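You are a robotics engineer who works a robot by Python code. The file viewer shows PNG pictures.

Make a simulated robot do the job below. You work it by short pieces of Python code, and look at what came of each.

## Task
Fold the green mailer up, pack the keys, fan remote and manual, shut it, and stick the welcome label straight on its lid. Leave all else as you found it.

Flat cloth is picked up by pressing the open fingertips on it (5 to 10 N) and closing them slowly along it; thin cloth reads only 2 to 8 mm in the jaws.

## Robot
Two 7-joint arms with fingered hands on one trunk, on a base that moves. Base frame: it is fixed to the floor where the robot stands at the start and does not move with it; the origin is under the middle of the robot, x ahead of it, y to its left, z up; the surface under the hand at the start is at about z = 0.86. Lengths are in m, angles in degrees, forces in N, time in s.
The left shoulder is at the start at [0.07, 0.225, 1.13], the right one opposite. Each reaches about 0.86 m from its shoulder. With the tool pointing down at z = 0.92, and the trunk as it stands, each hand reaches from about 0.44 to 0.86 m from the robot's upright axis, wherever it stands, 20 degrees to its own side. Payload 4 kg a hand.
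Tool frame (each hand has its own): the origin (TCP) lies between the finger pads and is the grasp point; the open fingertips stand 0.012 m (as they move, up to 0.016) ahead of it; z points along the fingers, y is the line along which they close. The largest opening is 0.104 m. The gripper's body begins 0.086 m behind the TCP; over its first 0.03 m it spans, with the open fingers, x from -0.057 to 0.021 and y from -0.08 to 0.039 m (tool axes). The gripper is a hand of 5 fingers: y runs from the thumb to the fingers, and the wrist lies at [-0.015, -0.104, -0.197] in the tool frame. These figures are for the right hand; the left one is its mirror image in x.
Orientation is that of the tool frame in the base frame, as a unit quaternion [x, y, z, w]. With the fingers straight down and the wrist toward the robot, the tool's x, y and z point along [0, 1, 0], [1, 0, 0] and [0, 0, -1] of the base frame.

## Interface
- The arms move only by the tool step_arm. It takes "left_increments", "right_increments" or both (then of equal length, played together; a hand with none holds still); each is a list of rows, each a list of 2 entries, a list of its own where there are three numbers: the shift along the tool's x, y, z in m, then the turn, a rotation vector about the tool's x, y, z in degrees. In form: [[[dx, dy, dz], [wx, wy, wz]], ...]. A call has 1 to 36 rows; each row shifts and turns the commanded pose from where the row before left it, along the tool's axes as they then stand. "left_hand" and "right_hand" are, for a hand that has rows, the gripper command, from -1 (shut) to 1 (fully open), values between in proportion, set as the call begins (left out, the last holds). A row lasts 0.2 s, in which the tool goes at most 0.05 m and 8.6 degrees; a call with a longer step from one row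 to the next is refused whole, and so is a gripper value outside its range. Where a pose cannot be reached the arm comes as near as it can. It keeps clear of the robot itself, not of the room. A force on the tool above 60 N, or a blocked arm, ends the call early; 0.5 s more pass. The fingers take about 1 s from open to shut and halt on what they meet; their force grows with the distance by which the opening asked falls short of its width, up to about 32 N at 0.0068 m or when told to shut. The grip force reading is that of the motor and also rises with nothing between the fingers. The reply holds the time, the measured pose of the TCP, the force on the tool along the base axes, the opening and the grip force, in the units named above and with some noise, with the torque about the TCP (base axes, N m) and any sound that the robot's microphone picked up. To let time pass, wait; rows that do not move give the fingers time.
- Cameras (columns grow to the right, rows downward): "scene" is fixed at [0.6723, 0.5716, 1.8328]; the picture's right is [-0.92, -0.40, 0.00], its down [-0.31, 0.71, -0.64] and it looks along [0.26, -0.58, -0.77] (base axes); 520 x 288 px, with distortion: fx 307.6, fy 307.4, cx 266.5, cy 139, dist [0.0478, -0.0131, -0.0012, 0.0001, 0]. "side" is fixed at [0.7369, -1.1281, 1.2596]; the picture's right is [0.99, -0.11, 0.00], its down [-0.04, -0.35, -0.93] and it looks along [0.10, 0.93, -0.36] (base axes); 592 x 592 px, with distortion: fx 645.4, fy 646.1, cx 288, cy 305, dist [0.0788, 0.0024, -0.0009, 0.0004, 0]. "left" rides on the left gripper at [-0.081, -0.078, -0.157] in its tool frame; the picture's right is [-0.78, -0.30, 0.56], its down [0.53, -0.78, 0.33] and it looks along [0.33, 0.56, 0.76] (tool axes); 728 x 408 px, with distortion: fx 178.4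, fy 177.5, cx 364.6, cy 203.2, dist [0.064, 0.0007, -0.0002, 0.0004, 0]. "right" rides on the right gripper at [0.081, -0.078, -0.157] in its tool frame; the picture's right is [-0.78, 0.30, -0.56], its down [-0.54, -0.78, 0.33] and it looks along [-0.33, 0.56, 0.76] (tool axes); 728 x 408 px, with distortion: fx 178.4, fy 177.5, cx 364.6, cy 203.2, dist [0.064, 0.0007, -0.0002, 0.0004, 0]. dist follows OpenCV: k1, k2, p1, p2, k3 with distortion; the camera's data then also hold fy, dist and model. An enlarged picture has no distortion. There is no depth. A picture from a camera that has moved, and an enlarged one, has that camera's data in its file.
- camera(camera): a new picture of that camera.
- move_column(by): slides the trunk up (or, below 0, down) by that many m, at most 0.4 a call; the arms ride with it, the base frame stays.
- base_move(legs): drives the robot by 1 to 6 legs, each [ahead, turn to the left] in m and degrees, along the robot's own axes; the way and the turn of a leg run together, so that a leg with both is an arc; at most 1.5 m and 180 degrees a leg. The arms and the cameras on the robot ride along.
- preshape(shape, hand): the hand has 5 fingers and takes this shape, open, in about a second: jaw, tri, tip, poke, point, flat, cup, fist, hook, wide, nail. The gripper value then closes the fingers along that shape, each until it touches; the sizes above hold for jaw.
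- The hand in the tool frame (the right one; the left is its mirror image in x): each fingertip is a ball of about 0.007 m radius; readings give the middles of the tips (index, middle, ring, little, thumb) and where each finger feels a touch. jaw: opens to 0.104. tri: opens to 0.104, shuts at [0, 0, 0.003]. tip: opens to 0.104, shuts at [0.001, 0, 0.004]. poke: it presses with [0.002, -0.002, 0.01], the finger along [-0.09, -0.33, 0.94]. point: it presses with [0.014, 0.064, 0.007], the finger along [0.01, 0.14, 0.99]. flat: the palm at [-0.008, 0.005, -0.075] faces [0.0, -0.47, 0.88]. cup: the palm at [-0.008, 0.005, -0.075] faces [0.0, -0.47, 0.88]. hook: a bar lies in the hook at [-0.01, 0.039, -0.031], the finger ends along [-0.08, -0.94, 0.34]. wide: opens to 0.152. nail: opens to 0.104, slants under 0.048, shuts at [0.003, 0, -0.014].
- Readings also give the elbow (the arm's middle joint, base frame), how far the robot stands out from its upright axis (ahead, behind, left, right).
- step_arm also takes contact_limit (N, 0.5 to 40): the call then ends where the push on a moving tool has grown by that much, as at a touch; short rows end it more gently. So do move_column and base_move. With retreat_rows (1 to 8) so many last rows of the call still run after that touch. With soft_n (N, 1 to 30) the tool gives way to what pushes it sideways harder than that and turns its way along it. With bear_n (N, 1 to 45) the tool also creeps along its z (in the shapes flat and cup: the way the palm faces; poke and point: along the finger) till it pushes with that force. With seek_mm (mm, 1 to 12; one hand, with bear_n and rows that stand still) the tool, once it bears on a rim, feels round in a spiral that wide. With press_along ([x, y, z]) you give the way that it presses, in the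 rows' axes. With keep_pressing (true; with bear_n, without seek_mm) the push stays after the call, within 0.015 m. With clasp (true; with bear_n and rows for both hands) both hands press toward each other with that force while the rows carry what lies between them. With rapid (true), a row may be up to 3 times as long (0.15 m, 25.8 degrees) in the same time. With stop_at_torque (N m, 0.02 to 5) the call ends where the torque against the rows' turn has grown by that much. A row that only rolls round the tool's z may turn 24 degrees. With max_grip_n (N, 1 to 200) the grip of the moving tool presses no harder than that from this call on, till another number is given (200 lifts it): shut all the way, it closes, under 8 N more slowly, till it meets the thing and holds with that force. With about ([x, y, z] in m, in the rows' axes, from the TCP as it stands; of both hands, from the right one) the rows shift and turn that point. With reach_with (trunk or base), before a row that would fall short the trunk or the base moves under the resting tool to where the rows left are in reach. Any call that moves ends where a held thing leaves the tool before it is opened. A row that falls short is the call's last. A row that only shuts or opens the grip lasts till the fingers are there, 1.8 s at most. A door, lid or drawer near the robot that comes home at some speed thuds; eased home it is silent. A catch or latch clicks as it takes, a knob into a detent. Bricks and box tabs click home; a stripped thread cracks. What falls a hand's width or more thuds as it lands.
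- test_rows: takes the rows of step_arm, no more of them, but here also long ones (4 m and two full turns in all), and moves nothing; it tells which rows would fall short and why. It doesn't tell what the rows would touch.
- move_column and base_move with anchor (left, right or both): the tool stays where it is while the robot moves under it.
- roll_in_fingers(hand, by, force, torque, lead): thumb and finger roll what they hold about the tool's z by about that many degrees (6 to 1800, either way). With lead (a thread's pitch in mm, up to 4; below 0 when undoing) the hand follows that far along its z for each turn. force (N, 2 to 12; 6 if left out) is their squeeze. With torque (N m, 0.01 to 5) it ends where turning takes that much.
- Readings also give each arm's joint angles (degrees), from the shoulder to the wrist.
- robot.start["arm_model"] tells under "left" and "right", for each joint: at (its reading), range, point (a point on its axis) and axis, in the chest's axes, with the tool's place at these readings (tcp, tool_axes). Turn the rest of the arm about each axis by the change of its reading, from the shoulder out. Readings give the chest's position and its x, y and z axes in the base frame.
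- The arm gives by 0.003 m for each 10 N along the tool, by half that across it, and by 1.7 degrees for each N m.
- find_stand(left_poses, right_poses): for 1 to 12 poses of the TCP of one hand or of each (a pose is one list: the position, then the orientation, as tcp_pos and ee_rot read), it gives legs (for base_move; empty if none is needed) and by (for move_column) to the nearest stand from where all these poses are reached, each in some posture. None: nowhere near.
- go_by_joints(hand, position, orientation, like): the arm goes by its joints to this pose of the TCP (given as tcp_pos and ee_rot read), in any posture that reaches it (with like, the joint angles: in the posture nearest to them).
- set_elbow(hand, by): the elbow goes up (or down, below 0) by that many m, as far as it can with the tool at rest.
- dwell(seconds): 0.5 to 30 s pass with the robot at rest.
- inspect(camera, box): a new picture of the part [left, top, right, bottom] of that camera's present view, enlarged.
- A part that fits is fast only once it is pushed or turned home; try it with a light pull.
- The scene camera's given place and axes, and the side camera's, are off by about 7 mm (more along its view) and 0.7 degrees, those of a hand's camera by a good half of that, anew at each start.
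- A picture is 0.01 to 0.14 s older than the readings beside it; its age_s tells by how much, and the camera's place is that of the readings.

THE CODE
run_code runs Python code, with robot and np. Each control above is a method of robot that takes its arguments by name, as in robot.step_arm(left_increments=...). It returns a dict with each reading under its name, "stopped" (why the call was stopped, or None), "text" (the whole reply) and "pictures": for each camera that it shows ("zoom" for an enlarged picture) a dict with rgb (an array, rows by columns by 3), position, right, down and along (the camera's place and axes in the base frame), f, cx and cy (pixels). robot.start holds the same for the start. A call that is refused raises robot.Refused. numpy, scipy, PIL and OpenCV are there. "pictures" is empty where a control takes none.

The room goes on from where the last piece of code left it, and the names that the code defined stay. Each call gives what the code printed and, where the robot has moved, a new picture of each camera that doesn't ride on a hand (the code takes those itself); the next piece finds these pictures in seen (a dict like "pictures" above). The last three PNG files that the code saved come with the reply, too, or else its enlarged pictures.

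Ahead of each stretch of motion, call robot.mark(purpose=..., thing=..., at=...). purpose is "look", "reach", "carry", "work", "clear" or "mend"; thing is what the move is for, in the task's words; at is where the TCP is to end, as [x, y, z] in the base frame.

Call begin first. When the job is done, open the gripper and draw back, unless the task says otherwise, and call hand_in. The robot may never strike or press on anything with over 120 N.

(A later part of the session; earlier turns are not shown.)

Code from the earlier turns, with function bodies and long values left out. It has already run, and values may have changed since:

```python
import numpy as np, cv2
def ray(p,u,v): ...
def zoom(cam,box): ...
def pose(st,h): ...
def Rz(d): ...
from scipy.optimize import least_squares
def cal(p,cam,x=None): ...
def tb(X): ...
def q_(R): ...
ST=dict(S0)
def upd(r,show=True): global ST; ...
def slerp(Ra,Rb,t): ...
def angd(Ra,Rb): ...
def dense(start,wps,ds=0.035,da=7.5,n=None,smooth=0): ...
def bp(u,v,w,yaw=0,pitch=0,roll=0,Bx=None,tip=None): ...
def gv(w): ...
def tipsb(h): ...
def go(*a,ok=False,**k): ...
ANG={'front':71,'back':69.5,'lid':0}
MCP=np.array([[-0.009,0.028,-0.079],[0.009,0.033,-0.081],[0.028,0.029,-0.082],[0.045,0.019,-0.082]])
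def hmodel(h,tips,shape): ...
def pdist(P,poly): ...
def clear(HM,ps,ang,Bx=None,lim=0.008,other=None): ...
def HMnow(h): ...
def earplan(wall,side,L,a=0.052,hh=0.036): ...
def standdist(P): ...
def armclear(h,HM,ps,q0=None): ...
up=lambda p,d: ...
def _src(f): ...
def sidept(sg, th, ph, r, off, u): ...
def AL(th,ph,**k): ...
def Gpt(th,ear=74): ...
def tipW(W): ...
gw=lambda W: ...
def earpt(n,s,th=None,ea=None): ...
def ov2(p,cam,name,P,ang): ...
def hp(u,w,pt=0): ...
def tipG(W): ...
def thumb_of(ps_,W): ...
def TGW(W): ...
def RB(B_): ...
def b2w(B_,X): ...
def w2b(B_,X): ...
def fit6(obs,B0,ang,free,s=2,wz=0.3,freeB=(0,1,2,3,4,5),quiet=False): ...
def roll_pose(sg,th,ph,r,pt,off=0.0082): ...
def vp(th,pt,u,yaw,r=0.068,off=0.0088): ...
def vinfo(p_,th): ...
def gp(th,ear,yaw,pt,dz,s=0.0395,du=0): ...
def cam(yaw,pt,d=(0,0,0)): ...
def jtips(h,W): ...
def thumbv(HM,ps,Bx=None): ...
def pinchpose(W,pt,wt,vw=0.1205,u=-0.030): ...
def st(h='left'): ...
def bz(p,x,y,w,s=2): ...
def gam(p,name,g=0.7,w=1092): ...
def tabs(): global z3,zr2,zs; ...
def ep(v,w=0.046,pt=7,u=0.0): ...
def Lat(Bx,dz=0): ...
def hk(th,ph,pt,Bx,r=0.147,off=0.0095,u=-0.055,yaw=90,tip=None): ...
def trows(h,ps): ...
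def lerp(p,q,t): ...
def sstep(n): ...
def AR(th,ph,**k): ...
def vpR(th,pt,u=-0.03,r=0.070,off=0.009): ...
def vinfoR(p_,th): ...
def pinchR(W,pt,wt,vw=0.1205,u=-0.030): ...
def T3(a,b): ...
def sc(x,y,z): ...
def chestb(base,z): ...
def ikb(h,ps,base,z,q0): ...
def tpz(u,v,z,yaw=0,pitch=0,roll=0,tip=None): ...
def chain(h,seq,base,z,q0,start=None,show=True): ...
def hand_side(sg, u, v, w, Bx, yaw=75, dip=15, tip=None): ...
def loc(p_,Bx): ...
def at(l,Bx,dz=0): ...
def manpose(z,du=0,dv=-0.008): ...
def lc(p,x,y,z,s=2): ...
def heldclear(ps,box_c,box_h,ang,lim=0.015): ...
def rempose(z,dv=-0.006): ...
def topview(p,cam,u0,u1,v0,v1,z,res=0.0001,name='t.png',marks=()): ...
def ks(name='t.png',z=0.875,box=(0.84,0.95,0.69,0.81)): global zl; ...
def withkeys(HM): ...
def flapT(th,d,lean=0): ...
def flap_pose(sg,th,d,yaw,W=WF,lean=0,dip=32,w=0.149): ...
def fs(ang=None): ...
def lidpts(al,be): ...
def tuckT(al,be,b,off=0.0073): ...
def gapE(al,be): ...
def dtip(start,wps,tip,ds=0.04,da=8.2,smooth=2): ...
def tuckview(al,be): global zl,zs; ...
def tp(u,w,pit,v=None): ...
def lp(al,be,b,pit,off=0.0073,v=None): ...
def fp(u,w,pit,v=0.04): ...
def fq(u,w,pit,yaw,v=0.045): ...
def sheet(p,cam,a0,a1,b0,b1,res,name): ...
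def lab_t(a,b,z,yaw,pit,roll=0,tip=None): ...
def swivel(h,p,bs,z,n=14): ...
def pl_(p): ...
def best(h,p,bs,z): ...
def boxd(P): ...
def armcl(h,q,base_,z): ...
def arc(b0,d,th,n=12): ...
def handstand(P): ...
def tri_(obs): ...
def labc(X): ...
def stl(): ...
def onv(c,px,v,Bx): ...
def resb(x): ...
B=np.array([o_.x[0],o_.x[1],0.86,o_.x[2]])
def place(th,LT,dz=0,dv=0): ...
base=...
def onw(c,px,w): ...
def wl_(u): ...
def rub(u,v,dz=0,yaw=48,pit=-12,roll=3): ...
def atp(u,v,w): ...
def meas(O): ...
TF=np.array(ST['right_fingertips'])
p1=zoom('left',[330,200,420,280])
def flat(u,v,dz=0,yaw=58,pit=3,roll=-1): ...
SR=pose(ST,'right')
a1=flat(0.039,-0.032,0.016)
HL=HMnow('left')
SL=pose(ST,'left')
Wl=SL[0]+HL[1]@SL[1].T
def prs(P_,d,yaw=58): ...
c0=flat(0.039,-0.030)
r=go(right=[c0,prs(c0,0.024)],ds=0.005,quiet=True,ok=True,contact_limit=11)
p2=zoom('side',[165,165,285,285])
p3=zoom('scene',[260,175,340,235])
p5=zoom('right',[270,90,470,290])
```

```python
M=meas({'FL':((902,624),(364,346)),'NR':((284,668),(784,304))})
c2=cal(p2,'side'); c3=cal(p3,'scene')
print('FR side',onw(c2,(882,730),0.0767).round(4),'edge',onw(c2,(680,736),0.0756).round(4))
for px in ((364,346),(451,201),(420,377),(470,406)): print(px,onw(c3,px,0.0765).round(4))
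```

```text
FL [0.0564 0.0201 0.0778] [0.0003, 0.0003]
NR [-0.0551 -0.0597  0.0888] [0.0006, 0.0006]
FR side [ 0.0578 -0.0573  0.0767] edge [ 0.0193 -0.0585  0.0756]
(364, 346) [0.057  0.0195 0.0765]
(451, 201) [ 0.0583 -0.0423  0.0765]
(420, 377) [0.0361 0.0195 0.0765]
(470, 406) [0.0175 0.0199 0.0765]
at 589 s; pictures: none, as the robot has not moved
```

```python
SR=pose(ST,'right')
r=go(right=[prs(SR,0.008)],ds=0.004,quiet=True,ok=True); fs()
SL=pose(ST,'left'); out=up(SL,np.array([-0.87,0.44,0.22])*0.04)
robot.mark(purpose='clear',thing='welcome label',at=out[0].round(3).tolist())
r=go(left=[out],ds=0.004,quiet=True,ok=True,contact_limit=7); fs()
p2=zoom('side',[165,165,285,285]); gam(p2,'b.png',0.6,1184)
p3=zoom('scene',[260,175,340,235]); gam(p3,'c.png',0.6,1040)
p5=zoom('right',[270,90,470,290]); gam(p5,'a.png',0.7,1456)
```

```text
None None FL [ 0.8 -0.6 -0.7] FR [-0.2  1.  12.2]
L [None, None, None, None, [0.0023, -0.0135, 0.0062]] R [[0.0121, 0.0956, -0.0203], [-0.0111, 0.1076, -0.0183], [-0.0323, 0.0979, -0.0192], None, None]
   W 0.0183 g 0.0 fing [-0.0469 -0.0127  0.1207] thumb [-0.0459  0.0027  0.0889] tips y [ 0.015   0.0148  0.0148  0.0185 -0.0202]
   W 0.0002 g 0.1 fing [ 0.0259 -0.0303  0.0814] thumb [-0.0332 -0.0502  0.0981] tips y [0.0972 0.1093 0.099  0.0737 0.0575]
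stopped in row 5 (left hand): the force on the tool changed by as much as was asked; the commanded pose now lies on the row's line, as far along as the tool got None FL [ 2.6 -1.1 -2.4] FR [-1.1  1.3  6.1]
L [None, None, None, None, [0.0027, -0.0127, 0.0045]] R [None, [-0.0099, 0.1016, -0.0109], None, None, None]
   W 0.0209 g 0.0 fing [-0.054  -0.009   0.1216] thumb [-0.0531  0.0064  0.0898] tips y [ 0.015   0.0148  0.0148  0.0185 -0.0202]
   W 0.0002 g 0.0 fing [ 0.022  -0.0297  0.0844] thumb [-0.0348 -0.0475  0.1049] tips y [0.0948 0.1024 0.0969 0.0737 0.0575]
at 592 s; pictures: scene, side, b.png, c.png, a.png
```

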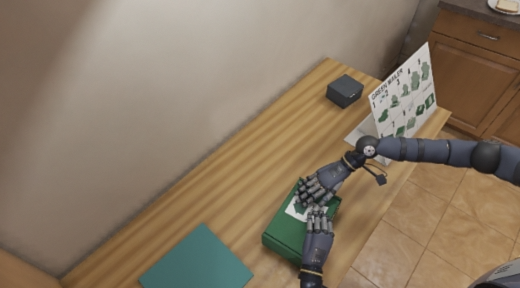

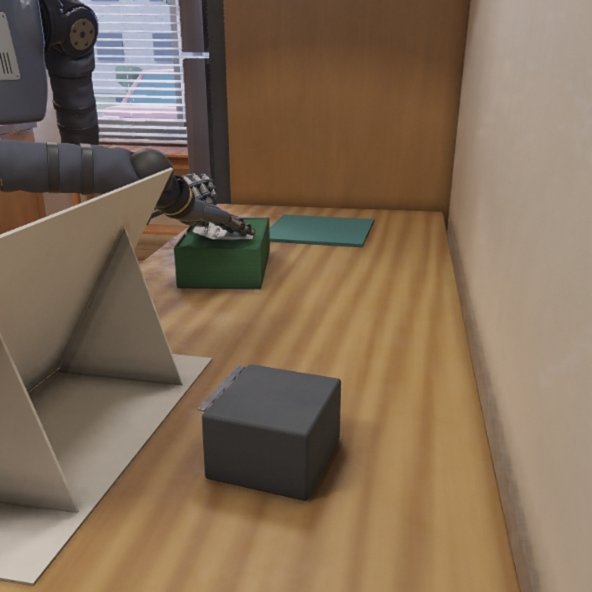

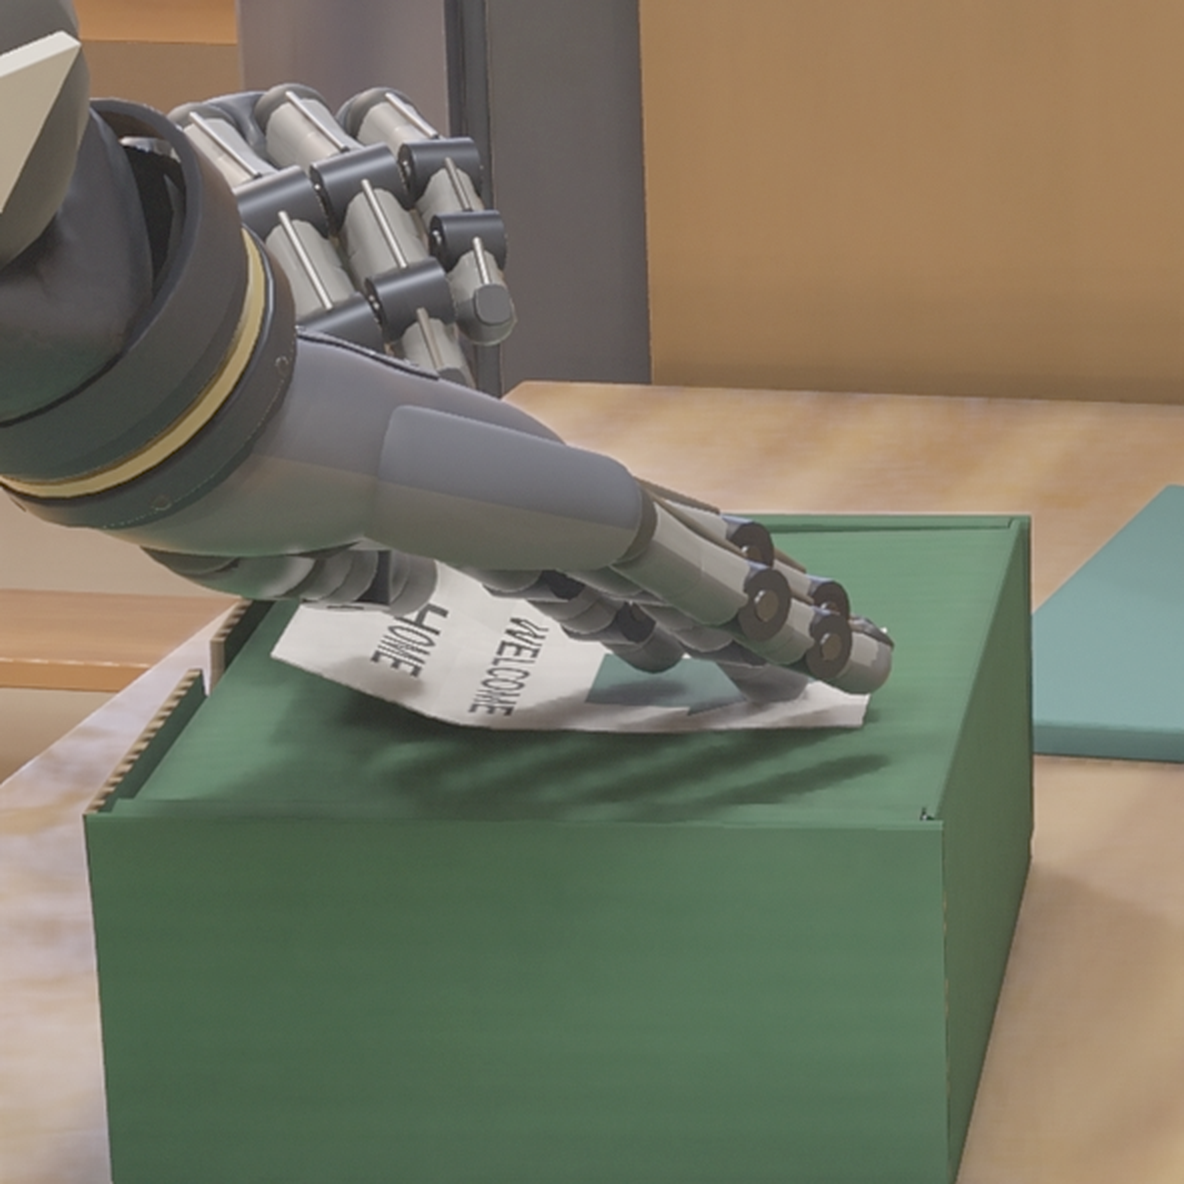

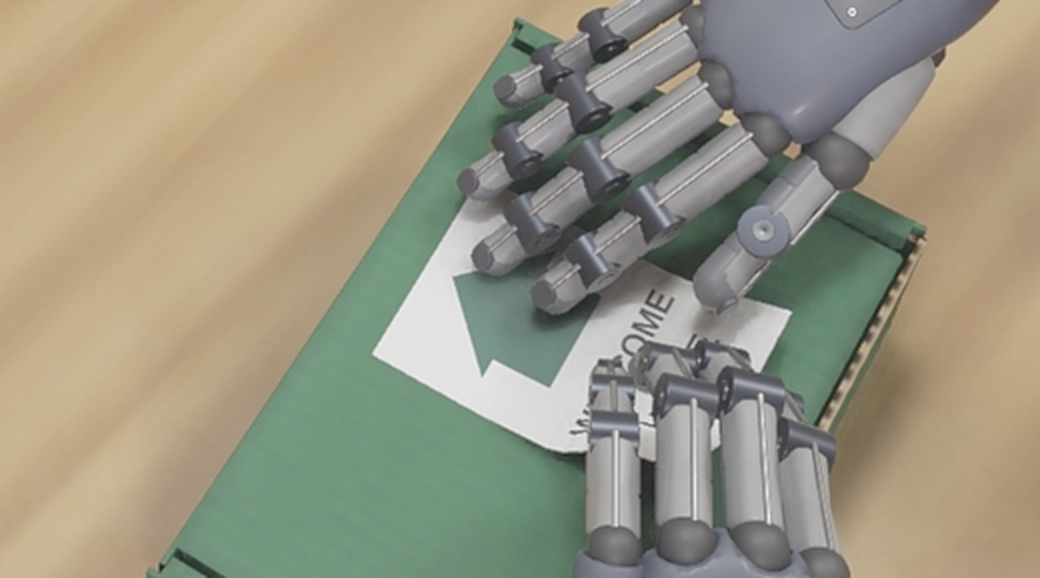

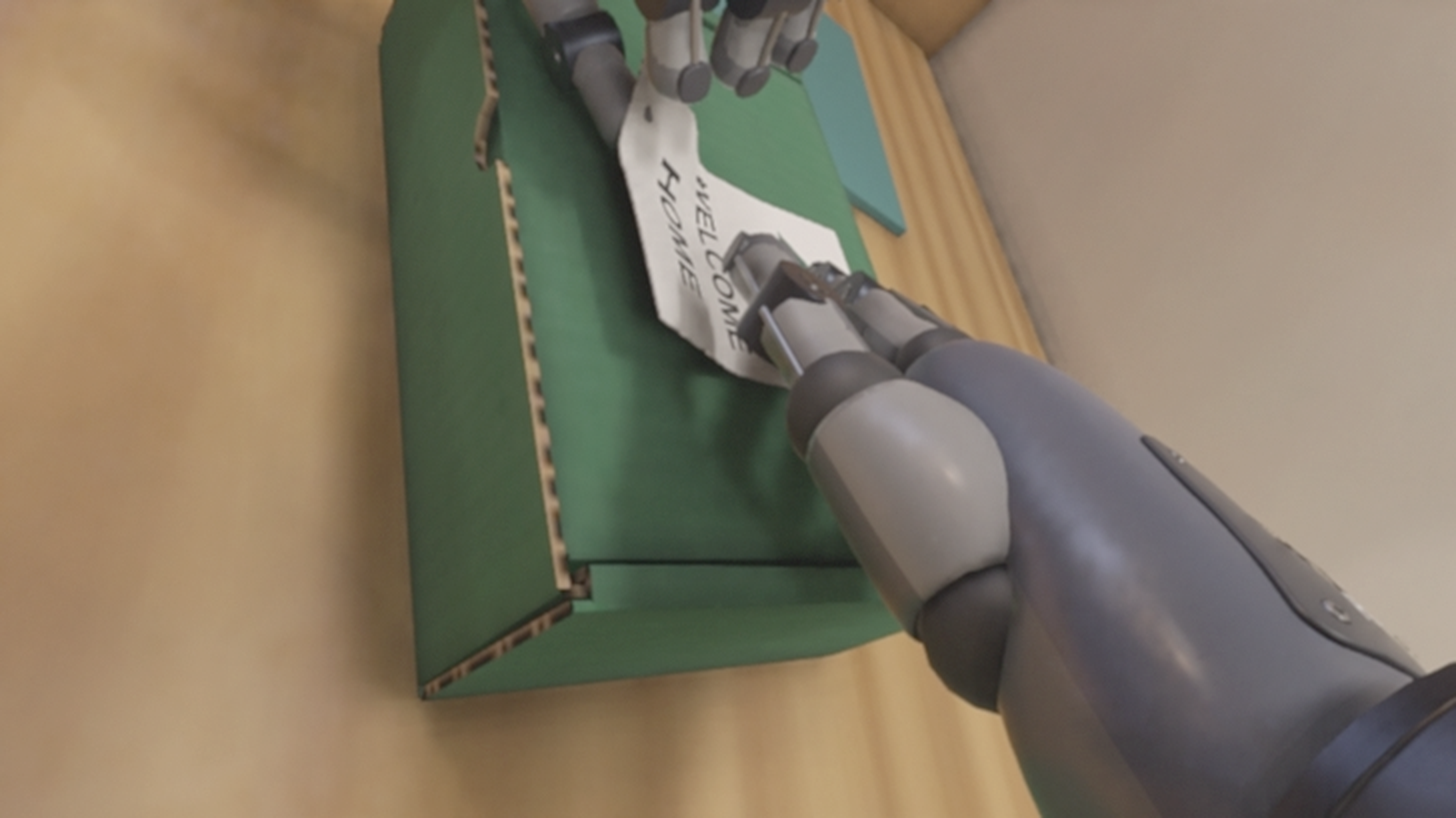

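```python
def refit(side,scene):
    c2=cal(p2,'side'); c3=cal(p3,'scene'); S={'RF':(-.078,-.119),'RB':(.078,-.119),'LF':(-.078,.119),'LB':(.078,.119)}
    ob=[(c2,v,S[k]) for k,v in side.items()]+[(c3,v,S[k]) for k,v in scene.items()]
    def f(x):
        Bx=np.array([x[0],x[1],0.86,x[2]]); out=[]
        for c,px,X in ob:
            d_=ray(c,px[0]/2,px[1]/2); d_=d_/np.linalg.norm(d_); out+=list(np.cross(b2w(Bx,(*X,0.076))-np.array(c['position']),d_))
        return np.array(out)
    o=least_squares(f,[B[0],B[1],B[3]],x_scale='jac'); Bn=np.array([o.x[0],o.x[1],0.86,o.x[2]])
    print('shift',w2b(B,Bn[:3]).round(4),'turn',round(Bn[3]-B[3],2),(1000*np.linalg.norm(o.fun.reshape(-1,3),axis=1)).round(1)); return Bn
B=refit({'RF':(84,816),'RB':(943,822),'LB':(1030,515)},{'RB':(517,18),'RF':(927,229),'LB':(147,572)})
c2=cal(p2,'side'); c3=cal(p3,'scene')
for px in ((372,354),(463,204),(460,403),(555,452)): print(px,onw(c3,px,0.0762).round(4))
for px in ((862,726),(660,732),(490,729)): print(px,onw(c2,px,0.076).round(4))
print(tipsb('left').round(4)); print(tipsb('right').round(4))
SL=pose(ST,'left'); TT=np.array(ST['left_fingertips'])[4]; HL=HMnow('left'); th0=w2b(B,SL[0]+SL[1]@TT)
def thp(u,v,w,R_): return (b2w(B,[u,v,w])-R_@TT,R_)
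Rf=bp(0,0,0,-30,12,0)[1]; print(angd(SL[1],Rf))
seq=[]
for s in np.linspace(0,1,11)[1:]:
    c_=th0+min(1,s*3)*np.array([0.004,-0.002,0.0])+s*np.array([0,0,0.002]); seq.append(thp(*c_,slerp(SL[1],Rf,s)))
SR=pose(ST,'right'); TR=np.array(ST['right_fingertips'])
# rough flat-hand model
def flatmodel(T):
    S=[]
    def cap(n,a,b,r1,r2):
        for t in np.linspace(0,1,12): S.append((n,*(np.array(a)*(1-t)+np.array(b)*t),r1*(1-t)+r2*t))
    for i,n in enumerate(('index','middle','ring','little')): m=np.array(MCP[i])*[-1,1,1]; cap(n,m,T[i],0.01,0.008); cap('palm',m,[-0.004-0.007*i,-0.04,-0.115],0.014,0.02)
    cap('thumb',(0.005,-0.03,-0.09),T[4],0.018,0.008); cap('wrist',(-0.015,-0.062,-0.14),(-0.015,-0.104,-0.197),0.033,0.042); cap('cam',(0.086,-0.086,-0.168),(0.087,-0.087,-0.169),0.024,0.024)
    return np.array([a[0] for a in S]),np.array([a[1:4] for a in S]),np.array([a[4] for a in S])
HF=flatmodel(TR); q0=np.array(ST['left_joint angles'],float)
for P_ in seq+[up(seq[-1],[-0.035,0.02,0.004])]:
    q0,e,m,el=ikb('left',P_,base,1.31,q0); print(round(m),round(e,4),tb(el).round(2),clear(HL,P_,ANG,lim=0.012,other=(HF,SR)))
print(trows('left',seq+dense(seq[-1],[up(seq[-1],[-0.035,0.02,0.004])]))[:300])
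```

```text
shift [-0.0032  0.0017  0.    ] turn -0.72 [1.1 0.3 0.7 0.6 0.8 1.4]
(372, 354) [0.0564 0.0195 0.0762]
(463, 204) [ 0.0582 -0.0446  0.0762]
(460, 403) [0.0238 0.0191 0.0762]
(555, 452) [-0.01    0.0176  0.0762]
(862, 726) [ 0.0574 -0.0528  0.076 ]
(660, 732) [ 0.0193 -0.0586  0.076 ]
(490, 729) [-0.0135 -0.0576  0.076 ]
[[-0.0578 -0.0152  0.1188]
 [-0.0436 -0.0074  0.1244]
 [-0.0312  0.0002  0.1299]
 [-0.0223  0.0147  0.1425]
 [-0.0499  0.0041  0.0898]]
[[ 0.0141 -0.0292  0.0876]
 [ 0.0371 -0.0328  0.0812]
 [ 0.0535 -0.0505  0.0891]
 [ 0.0597 -0.0828  0.0961]
 [-0.0309 -0.0496  0.1049]]
73.3453054159302
34 0.0 [0.25 0.64 1.01] thumb3-lid:8
30 0.0 [0.25 0.66 1.02] thumb3-lid:8 index3-hand:11
26 0.0 [0.28 0.69 1.03] index3-hand:7 thumb3-lid:9
22 0.0 [0.34 0.73 1.07] index3-hand:4 thumb3-lid:9
19 0.0 [0.39 0.75 1.09] index3-hand:2 thumb3-lid:9 index2-hand:11
16 0.0 [0.43 0.75 1.11] index3-hand:1 index2-hand:8 thumb3-lid:9
8 0.0001 [0.46 0.74 1.12] index3-hand:2 index2-hand:6 thumb3-lid:9
0 0.0002 [0.54 0.72 1.18] index3-hand:3 index2-hand:5 thumb3-lid:10
0 0.0292 [0.52 0.72 1.15] index3-hand:5 index2-hand:6 thumb3-lid:10 middle3-hand:11 middle2-hand:11
0 0.0257 [0.28 0.5  0.98] index2-hand:6 index3-hand:6 middle2-hand:8 middle3-hand:9 thumb3-lid:10
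0 0.0216 [0.25 0.52 0.99] thumb3-front:11
left hand would fall short: row 9, 10 (row 9: joint 5 at its end (1 is at the shoulder); short by 0.002 m and 6.0 degrees; another posture of the arm reaches the last pose; with reach_with the robot looks for a place from which the rows are in reach)
left fingertips at the last pose, as now bent (ba
at 592 s; pictures: scene, side
```

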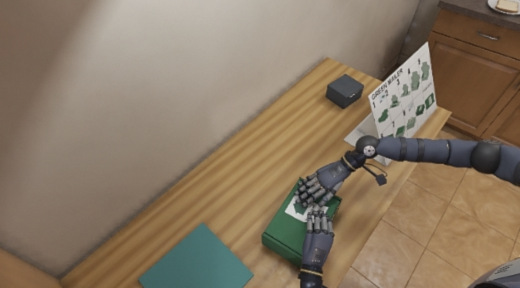

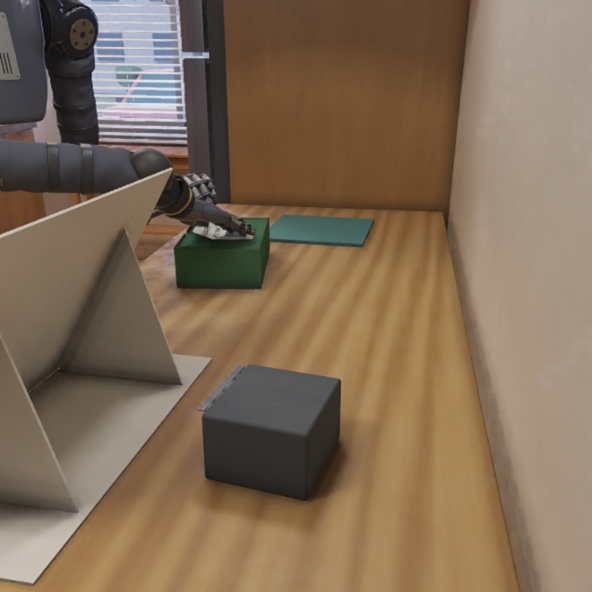

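```python
dT=np.array([0.86,-0.5,-0.12]); dT/=np.linalg.norm(dT); qL=np.array(ST['left_joint angles'],float); print(qL)
Wr=SR[0]+HF[1]@SR[1].T; res=[]
for yw in (-35,-45,-55,-65):
  for pt in (10,20,30,40):
    for ro in (-30,-15,0,15):
        Rf=bp(0,0,0,yw,pt,ro)[1]; n_=Rz(B[3]).T@Rf[:,1]; q0=qL.copy(); mm=99; ee=0; hc=9; lc_=9
        if n_@dT<0.6: continue
        for s in np.linspace(0,1,6)[1:]:
            P_=thp(*(th0+np.array([0.003,-0.0015,0.002])),slerp(SL[1],Rf,s)); q0,e,m,el=ikb('left',P_,base,1.31,q0); mm=min(mm,m); ee=max(ee,e)
            Wl=P_[0]+HL[1]@P_[1].T; hc=min(hc,((np.linalg.norm(Wl[:,None]-Wr[None],axis=-1)-HF[2]).min(1)-HL[2]).min())
            nt=np.array([not n.startswith('thumb') for n in HL[0]]); lc_=min(lc_,(Wl[nt,2]-HL[2][nt]-0.86-0.075).min() if s>0.5 else 9)
        res.append((yw,pt,ro,round(float(np.degrees(np.arcsin(n_@dT)))),round(angd(SL[1],Rf)),round(mm),round(ee,4),round(hc,3),round(lc_,3)))
for x in res:
    if x[5]>=8: print(x)
```

```text
[ -22.    14.6    5.8  103.8  133.7  -47.2 -133.3]
(-35, 20, -30, 63, 66, 8, np.float64(0.0001), np.float64(0.014), np.float64(0.011))
(-35, 30, -30, 53, 57, 23, np.float64(0.0), np.float64(0.016), np.float64(0.017))
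(-35, 30, -15, 53, 54, 11, np.float64(0.0001), np.float64(0.016), np.float64(0.023))
(-35, 30, 0, 53, 56, 9, np.float64(0.0001), np.float64(0.014), np.float64(0.026))
(-35, 30, 15, 53, 61, 15, np.float64(0.0), np.float64(0.014), np.float64(0.025))
(-35, 40, -30, 43, 48, 26, np.float64(0.0), np.float64(0.019), np.float64(0.018))
(-35, 40, -15, 43, 46, 19, np.float64(0.0), np.float64(0.018), np.float64(0.026))
(-35, 40, 0, 43, 49, 16, np.float64(0.0), np.float64(0.017), np.float64(0.031))
(-35, 40, 15, 43, 55, 17, np.float64(0.0), np.float64(0.016), np.float64(0.026))
(-45, 10, -30, 68, 73, 13, np.float64(0.0001), np.float64(0.007), np.float64(0.004))
(-45, 20, -30, 59, 64, 18, np.float64(0.0001), np.float64(0.01), np.float64(0.011))
(-45, 30, -30, 50, 55, 28, np.float64(0.0), np.float64(0.013), np.float64(0.017))
(-45, 30, -15, 50, 51, 13, np.float64(0.0001), np.float64(0.012), np.float64(0.023))
(-45, 30, 15, 50, 54, 14, np.float64(0.0), np.float64(0.011), np.float64(0.025))
(-45, 40, -30, 41, 47, 30, np.float64(0.0), np.float64(0.016), np.float64(0.021))
(-45, 40, -15, 41, 42, 22, np.float64(0.0), np.float64(0.015), np.float64(0.028))
(-45, 40, 0, 41, 42, 17, np.float64(0.0), np.float64(0.015), np.float64(0.031))
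(-45, 40, 15, 41, 47, 16, np.float64(0.0), np.float64(0.014), np.float64(0.025))
(-55, 10, -30, 60, 73, 24, np.float64(0.0), np.float64(0.003), np.float64(0.004))
(-55, 20, -30, 54, 64, 29, np.float64(0.0), np.float64(0.007), np.float64(0.011))
(-55, 20, -15, 54, 58, 9, np.float64(0.0001), np.float64(0.007), np.float64(0.017))
(-55, 30, -30, 46, 56, 32, np.float64(0.0), np.float64(0.01), np.float64(0.017))
(-55, 30, -15, 46, 49, 20, np.float64(0.0001), np.float64(0.009), np.float64(0.023))
(-55, 30, 0, 46, 46, 9, np.float64(0.0001), np.float64(0.009), np.float64(0.026))
(-55, 30, 15, 46, 47, 11, np.float64(0.0001), np.float64(0.008), np.float64(0.025))
(-55, 40, -30, 38, 48, 30, np.float64(0.0), np.float64(0.015), np.float64(0.023))
(-55, 40, -15, 38, 40, 26, np.float64(0.0), np.float64(0.014), np.float64(0.028))
(-55, 40, 0, 38, 37, 20, np.float64(0.0), np.float64(0.013), np.float64(0.031))
(-55, 40, 15, 38, 39, 17, np.float64(0.0), np.float64(0.012), np.float64(0.025))
(-65, 10, -30, 51, 73, 30, np.float64(0.0), np.float64(-0.0), np.float64(0.004))
(-65, 20, -30, 46, 65, 32, np.float64(0.0), np.float64(0.002), np.float64(0.011))
(-65, 20, -15, 46, 57, 20, np.float64(0.0001), np.float64(0.005), np.float64(0.017))
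(-65, 30, -30, 40, 58, 33, np.float64(0.0), np.float64(0.007), np.float64(0.017))
(-65, 30, -15, 40, 49, 28, np.float64(0.0), np.float64(0.009), np.float64(0.023))
(-65, 30, 0, 40, 43, 13, np.float64(0.0001), np.float64(0.008), np.float64(0.026))
(-65, 30, 15, 40, 42, 11, np.float64(0.0001), np.float64(0.007), np.float64(0.025))
at 592 s; pictures: none, as the robot has not moved
```

```python
SR=pose(ST,'right')
r=go(right=[prs(SR,0.012)],ds=0.005,quiet=True,ok=True); fs()
SL=pose(ST,'left'); TT=np.array(ST['left_fingertips'])[4]; th0=w2b(B,SL[0]+SL[1]@TT)
Rf=bp(0,0,0,-37,25,-30)[1]; cF=np.array([-0.046,0.002,0.0915])
seq=[thp(*(th0+min(1,s*3)*(cF-th0)),slerp(SL[1],Rf,s)) for s in np.linspace(0,1,13)[1:]]
out=up(seq[-1],np.array([-0.82,0.57,0.1])*0.04)
print(trows('left',seq+dense(seq[-1],[out]))[:40])
robot.mark(purpose='work',thing='welcome label',at=seq[-1][0].round(3).tolist())
r=go(left=seq,quiet=True,ok=True,contact_limit=7); fs()
p2=zoom('side',[165,165,285,285]); gam(p2,'b.png',0.6,1184)
p3=zoom('scene',[260,175,340,235]); gam(p3,'c.png',0.6,1040)
p5=zoom('right',[300,90,440,230]); gam(p5,'a.png',0.7,1456)
```

```text
None None FL [-0.2 -0.   0.9] FR [-2.6 -0.7 11.2]
L [None, None, None, None, [0.0008, -0.0114, 0.0068]] R [[0.0127, 0.0957, -0.02], [-0.0096, 0.1063, -0.0175], [-0.033, 0.0975, -0.019], None, None]
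   W 0.0186 g 0.1 fing [-0.0519 -0.0115  0.1224] thumb [-0.0503  0.0032  0.0915] tips y [ 0.015   0.0148  0.0148  0.0185 -0.0192]
   W 0.0002 g 0.1 fing [ 0.0252 -0.0334  0.0821] thumb [-0.033  -0.0548  0.0957] tips y [0.0972 0.108  0.0988 0.0728 0.0575]
every row is in reach
left fingertips at
None None FL [ 0.7  0.6 -0.7] FR [-1.8  1.1 12.2]
L None R [[0.0115, 0.0947, -0.0174], [-0.0109, 0.1056, -0.0166], None, None, None]
   W 0.0163 g 0.1 fing [-0.0201 -0.0158  0.1028] thumb [-0.0454 -0.0001  0.0913] tips y [ 0.015   0.0148  0.0148  0.0185 -0.0168]
   W 0.0002 g 0.1 fing [ 0.0258 -0.0323  0.082 ] thumb [-0.0324 -0.0527  0.0975] tips y [0.0961 0.1064 0.0968 0.0728 0.0575]
at 597 s; pictures: scene, side, b.png, c.png, a.png
```

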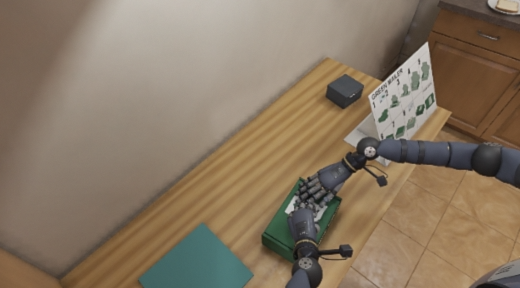

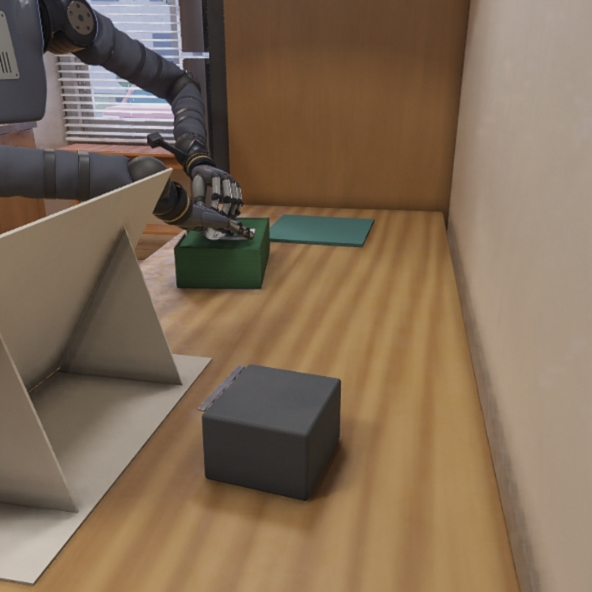

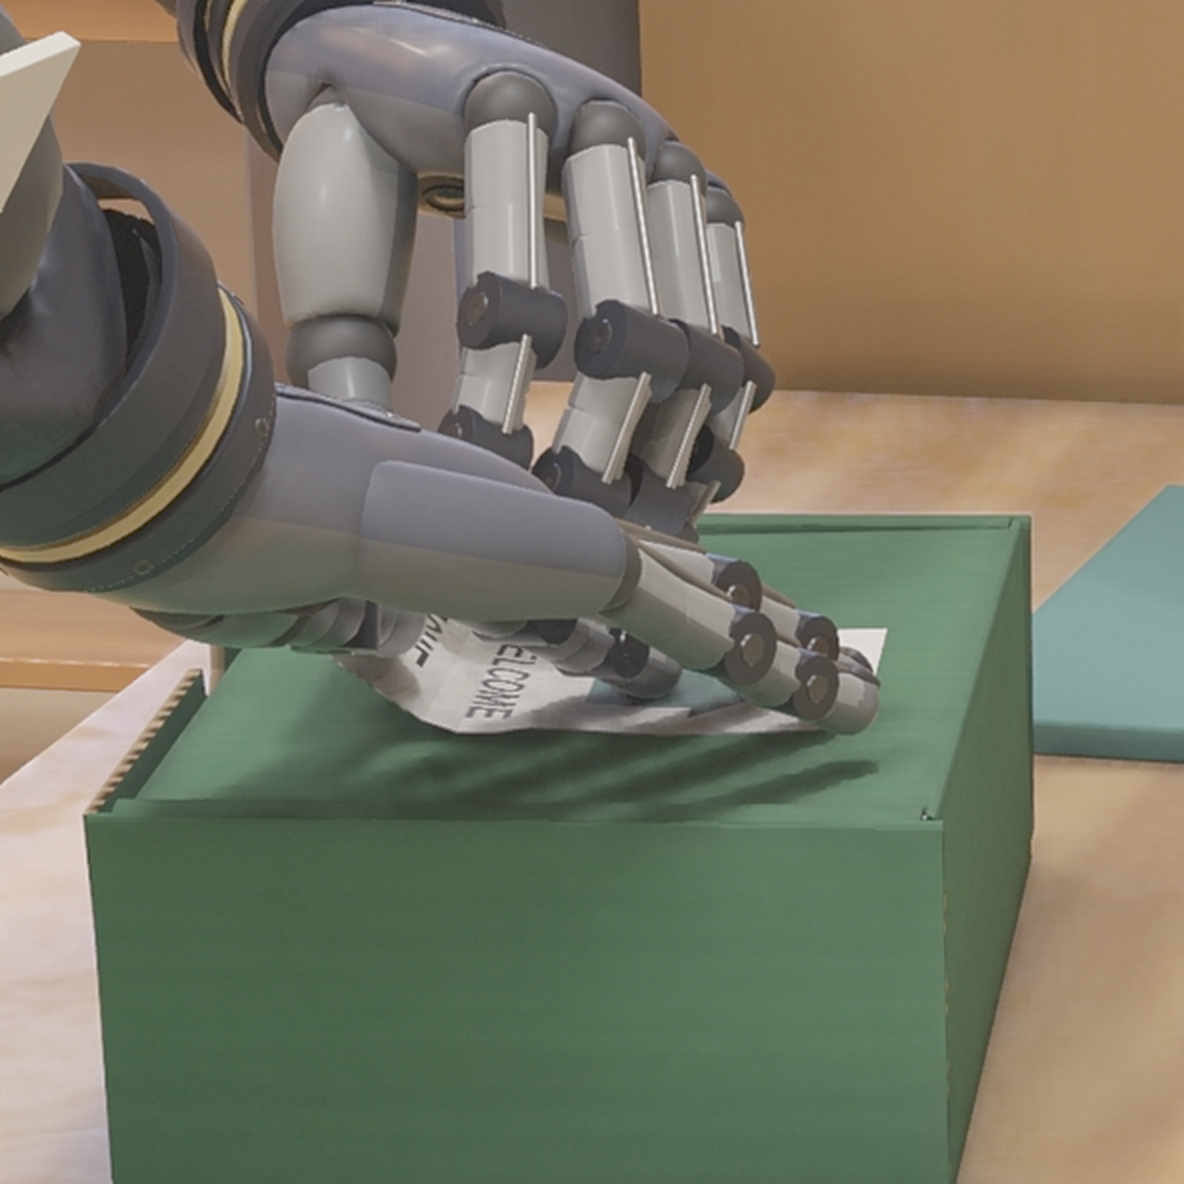

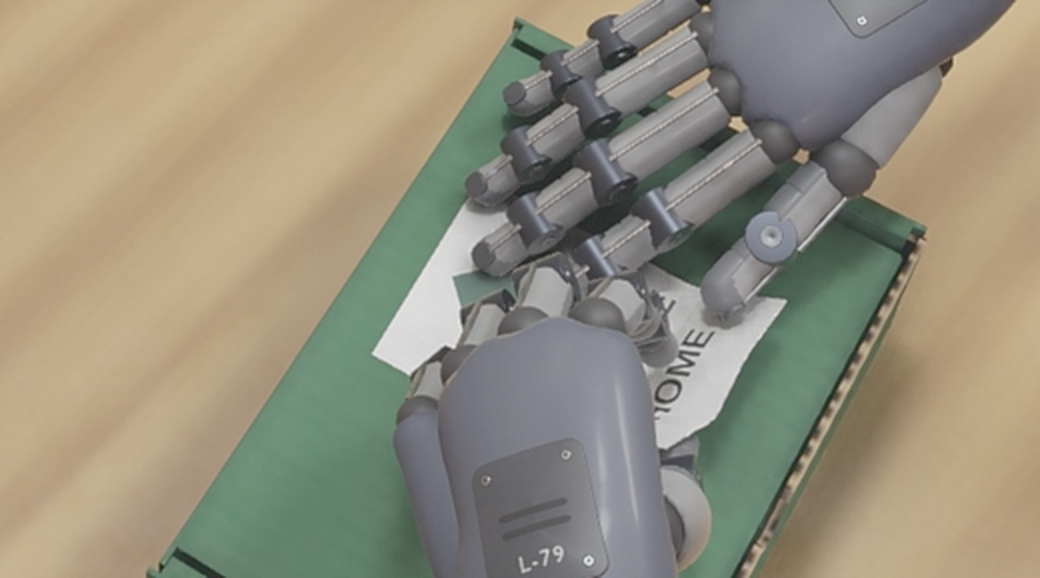

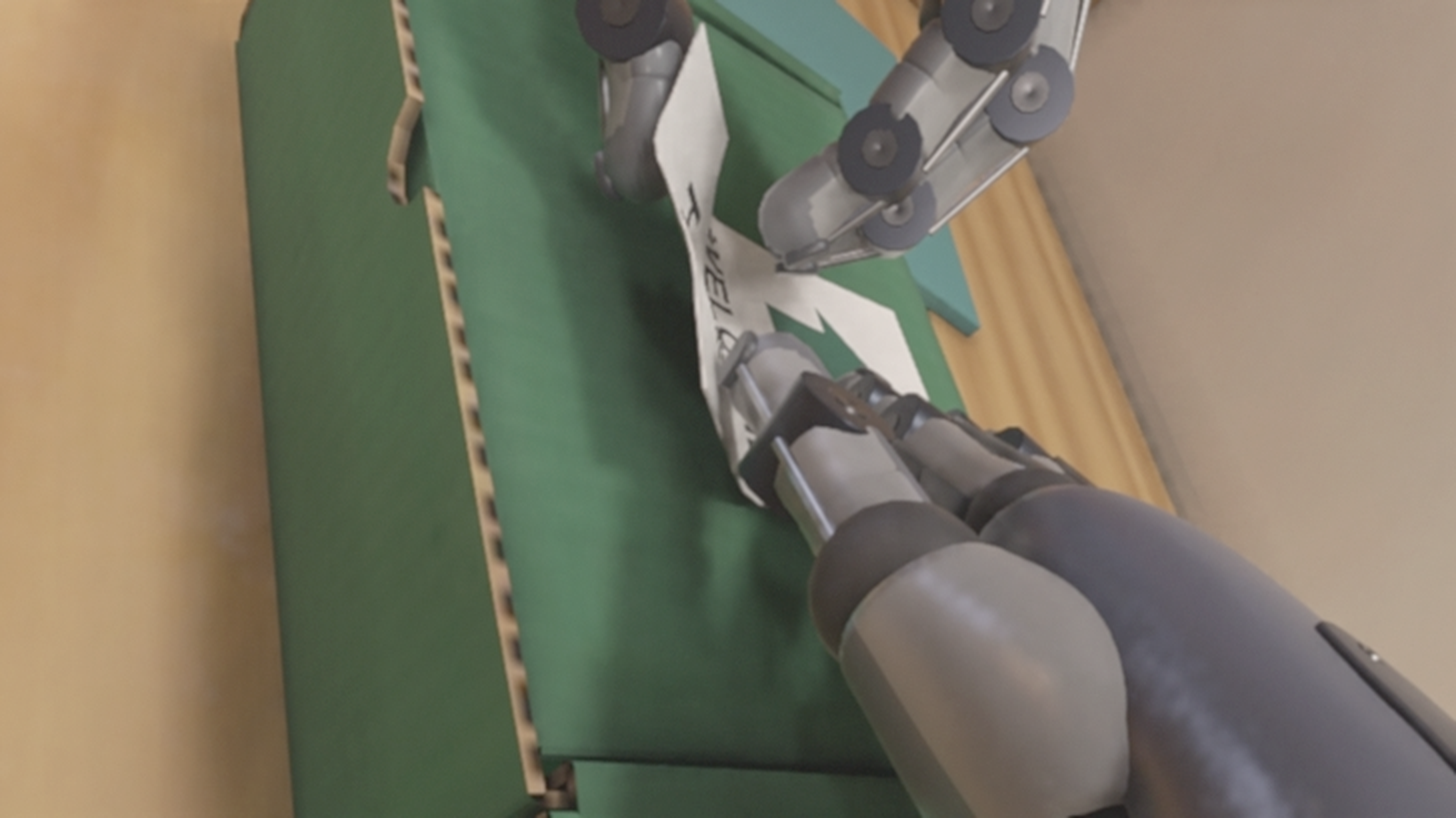

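```python
SL=pose(ST,'left'); out=up(SL,np.array([-0.82,0.57,0.08])*0.036)
robot.mark(purpose='clear',thing='welcome label',at=out[0].round(3).tolist())
r=go(left=[out],ds=0.004,quiet=True,ok=True,contact_limit=6); fs()
p2=zoom('side',[165,165,285,285]); gam(p2,'b.png',0.6,1184)
p3=zoom('scene',[260,175,340,235]); gam(p3,'c.png',0.6,1040)
p5=zoom('right',[300,90,440,230]); gam(p5,'a.png',0.7,1456)
```

```text
None None FL [ 0.3 -0.4 -0.1] FR [-1.6  0.9 12.2]
L None R [None, [-0.0101, 0.1064, -0.0152], None, None, None]
   W 0.0163 g 0.1 fing [-0.0464  0.0035  0.1074] thumb [-0.0717  0.0192  0.0959] tips y [ 0.015   0.0148  0.0148  0.0185 -0.0168]
   W 0.0002 g 0.0 fing [ 0.0264 -0.0329  0.0817] thumb [-0.0322 -0.0526  0.0977] tips y [0.0961 0.1056 0.0968 0.0744 0.0575]
at 599 s; pictures: scene, side, b.png, c.png, a.png
```

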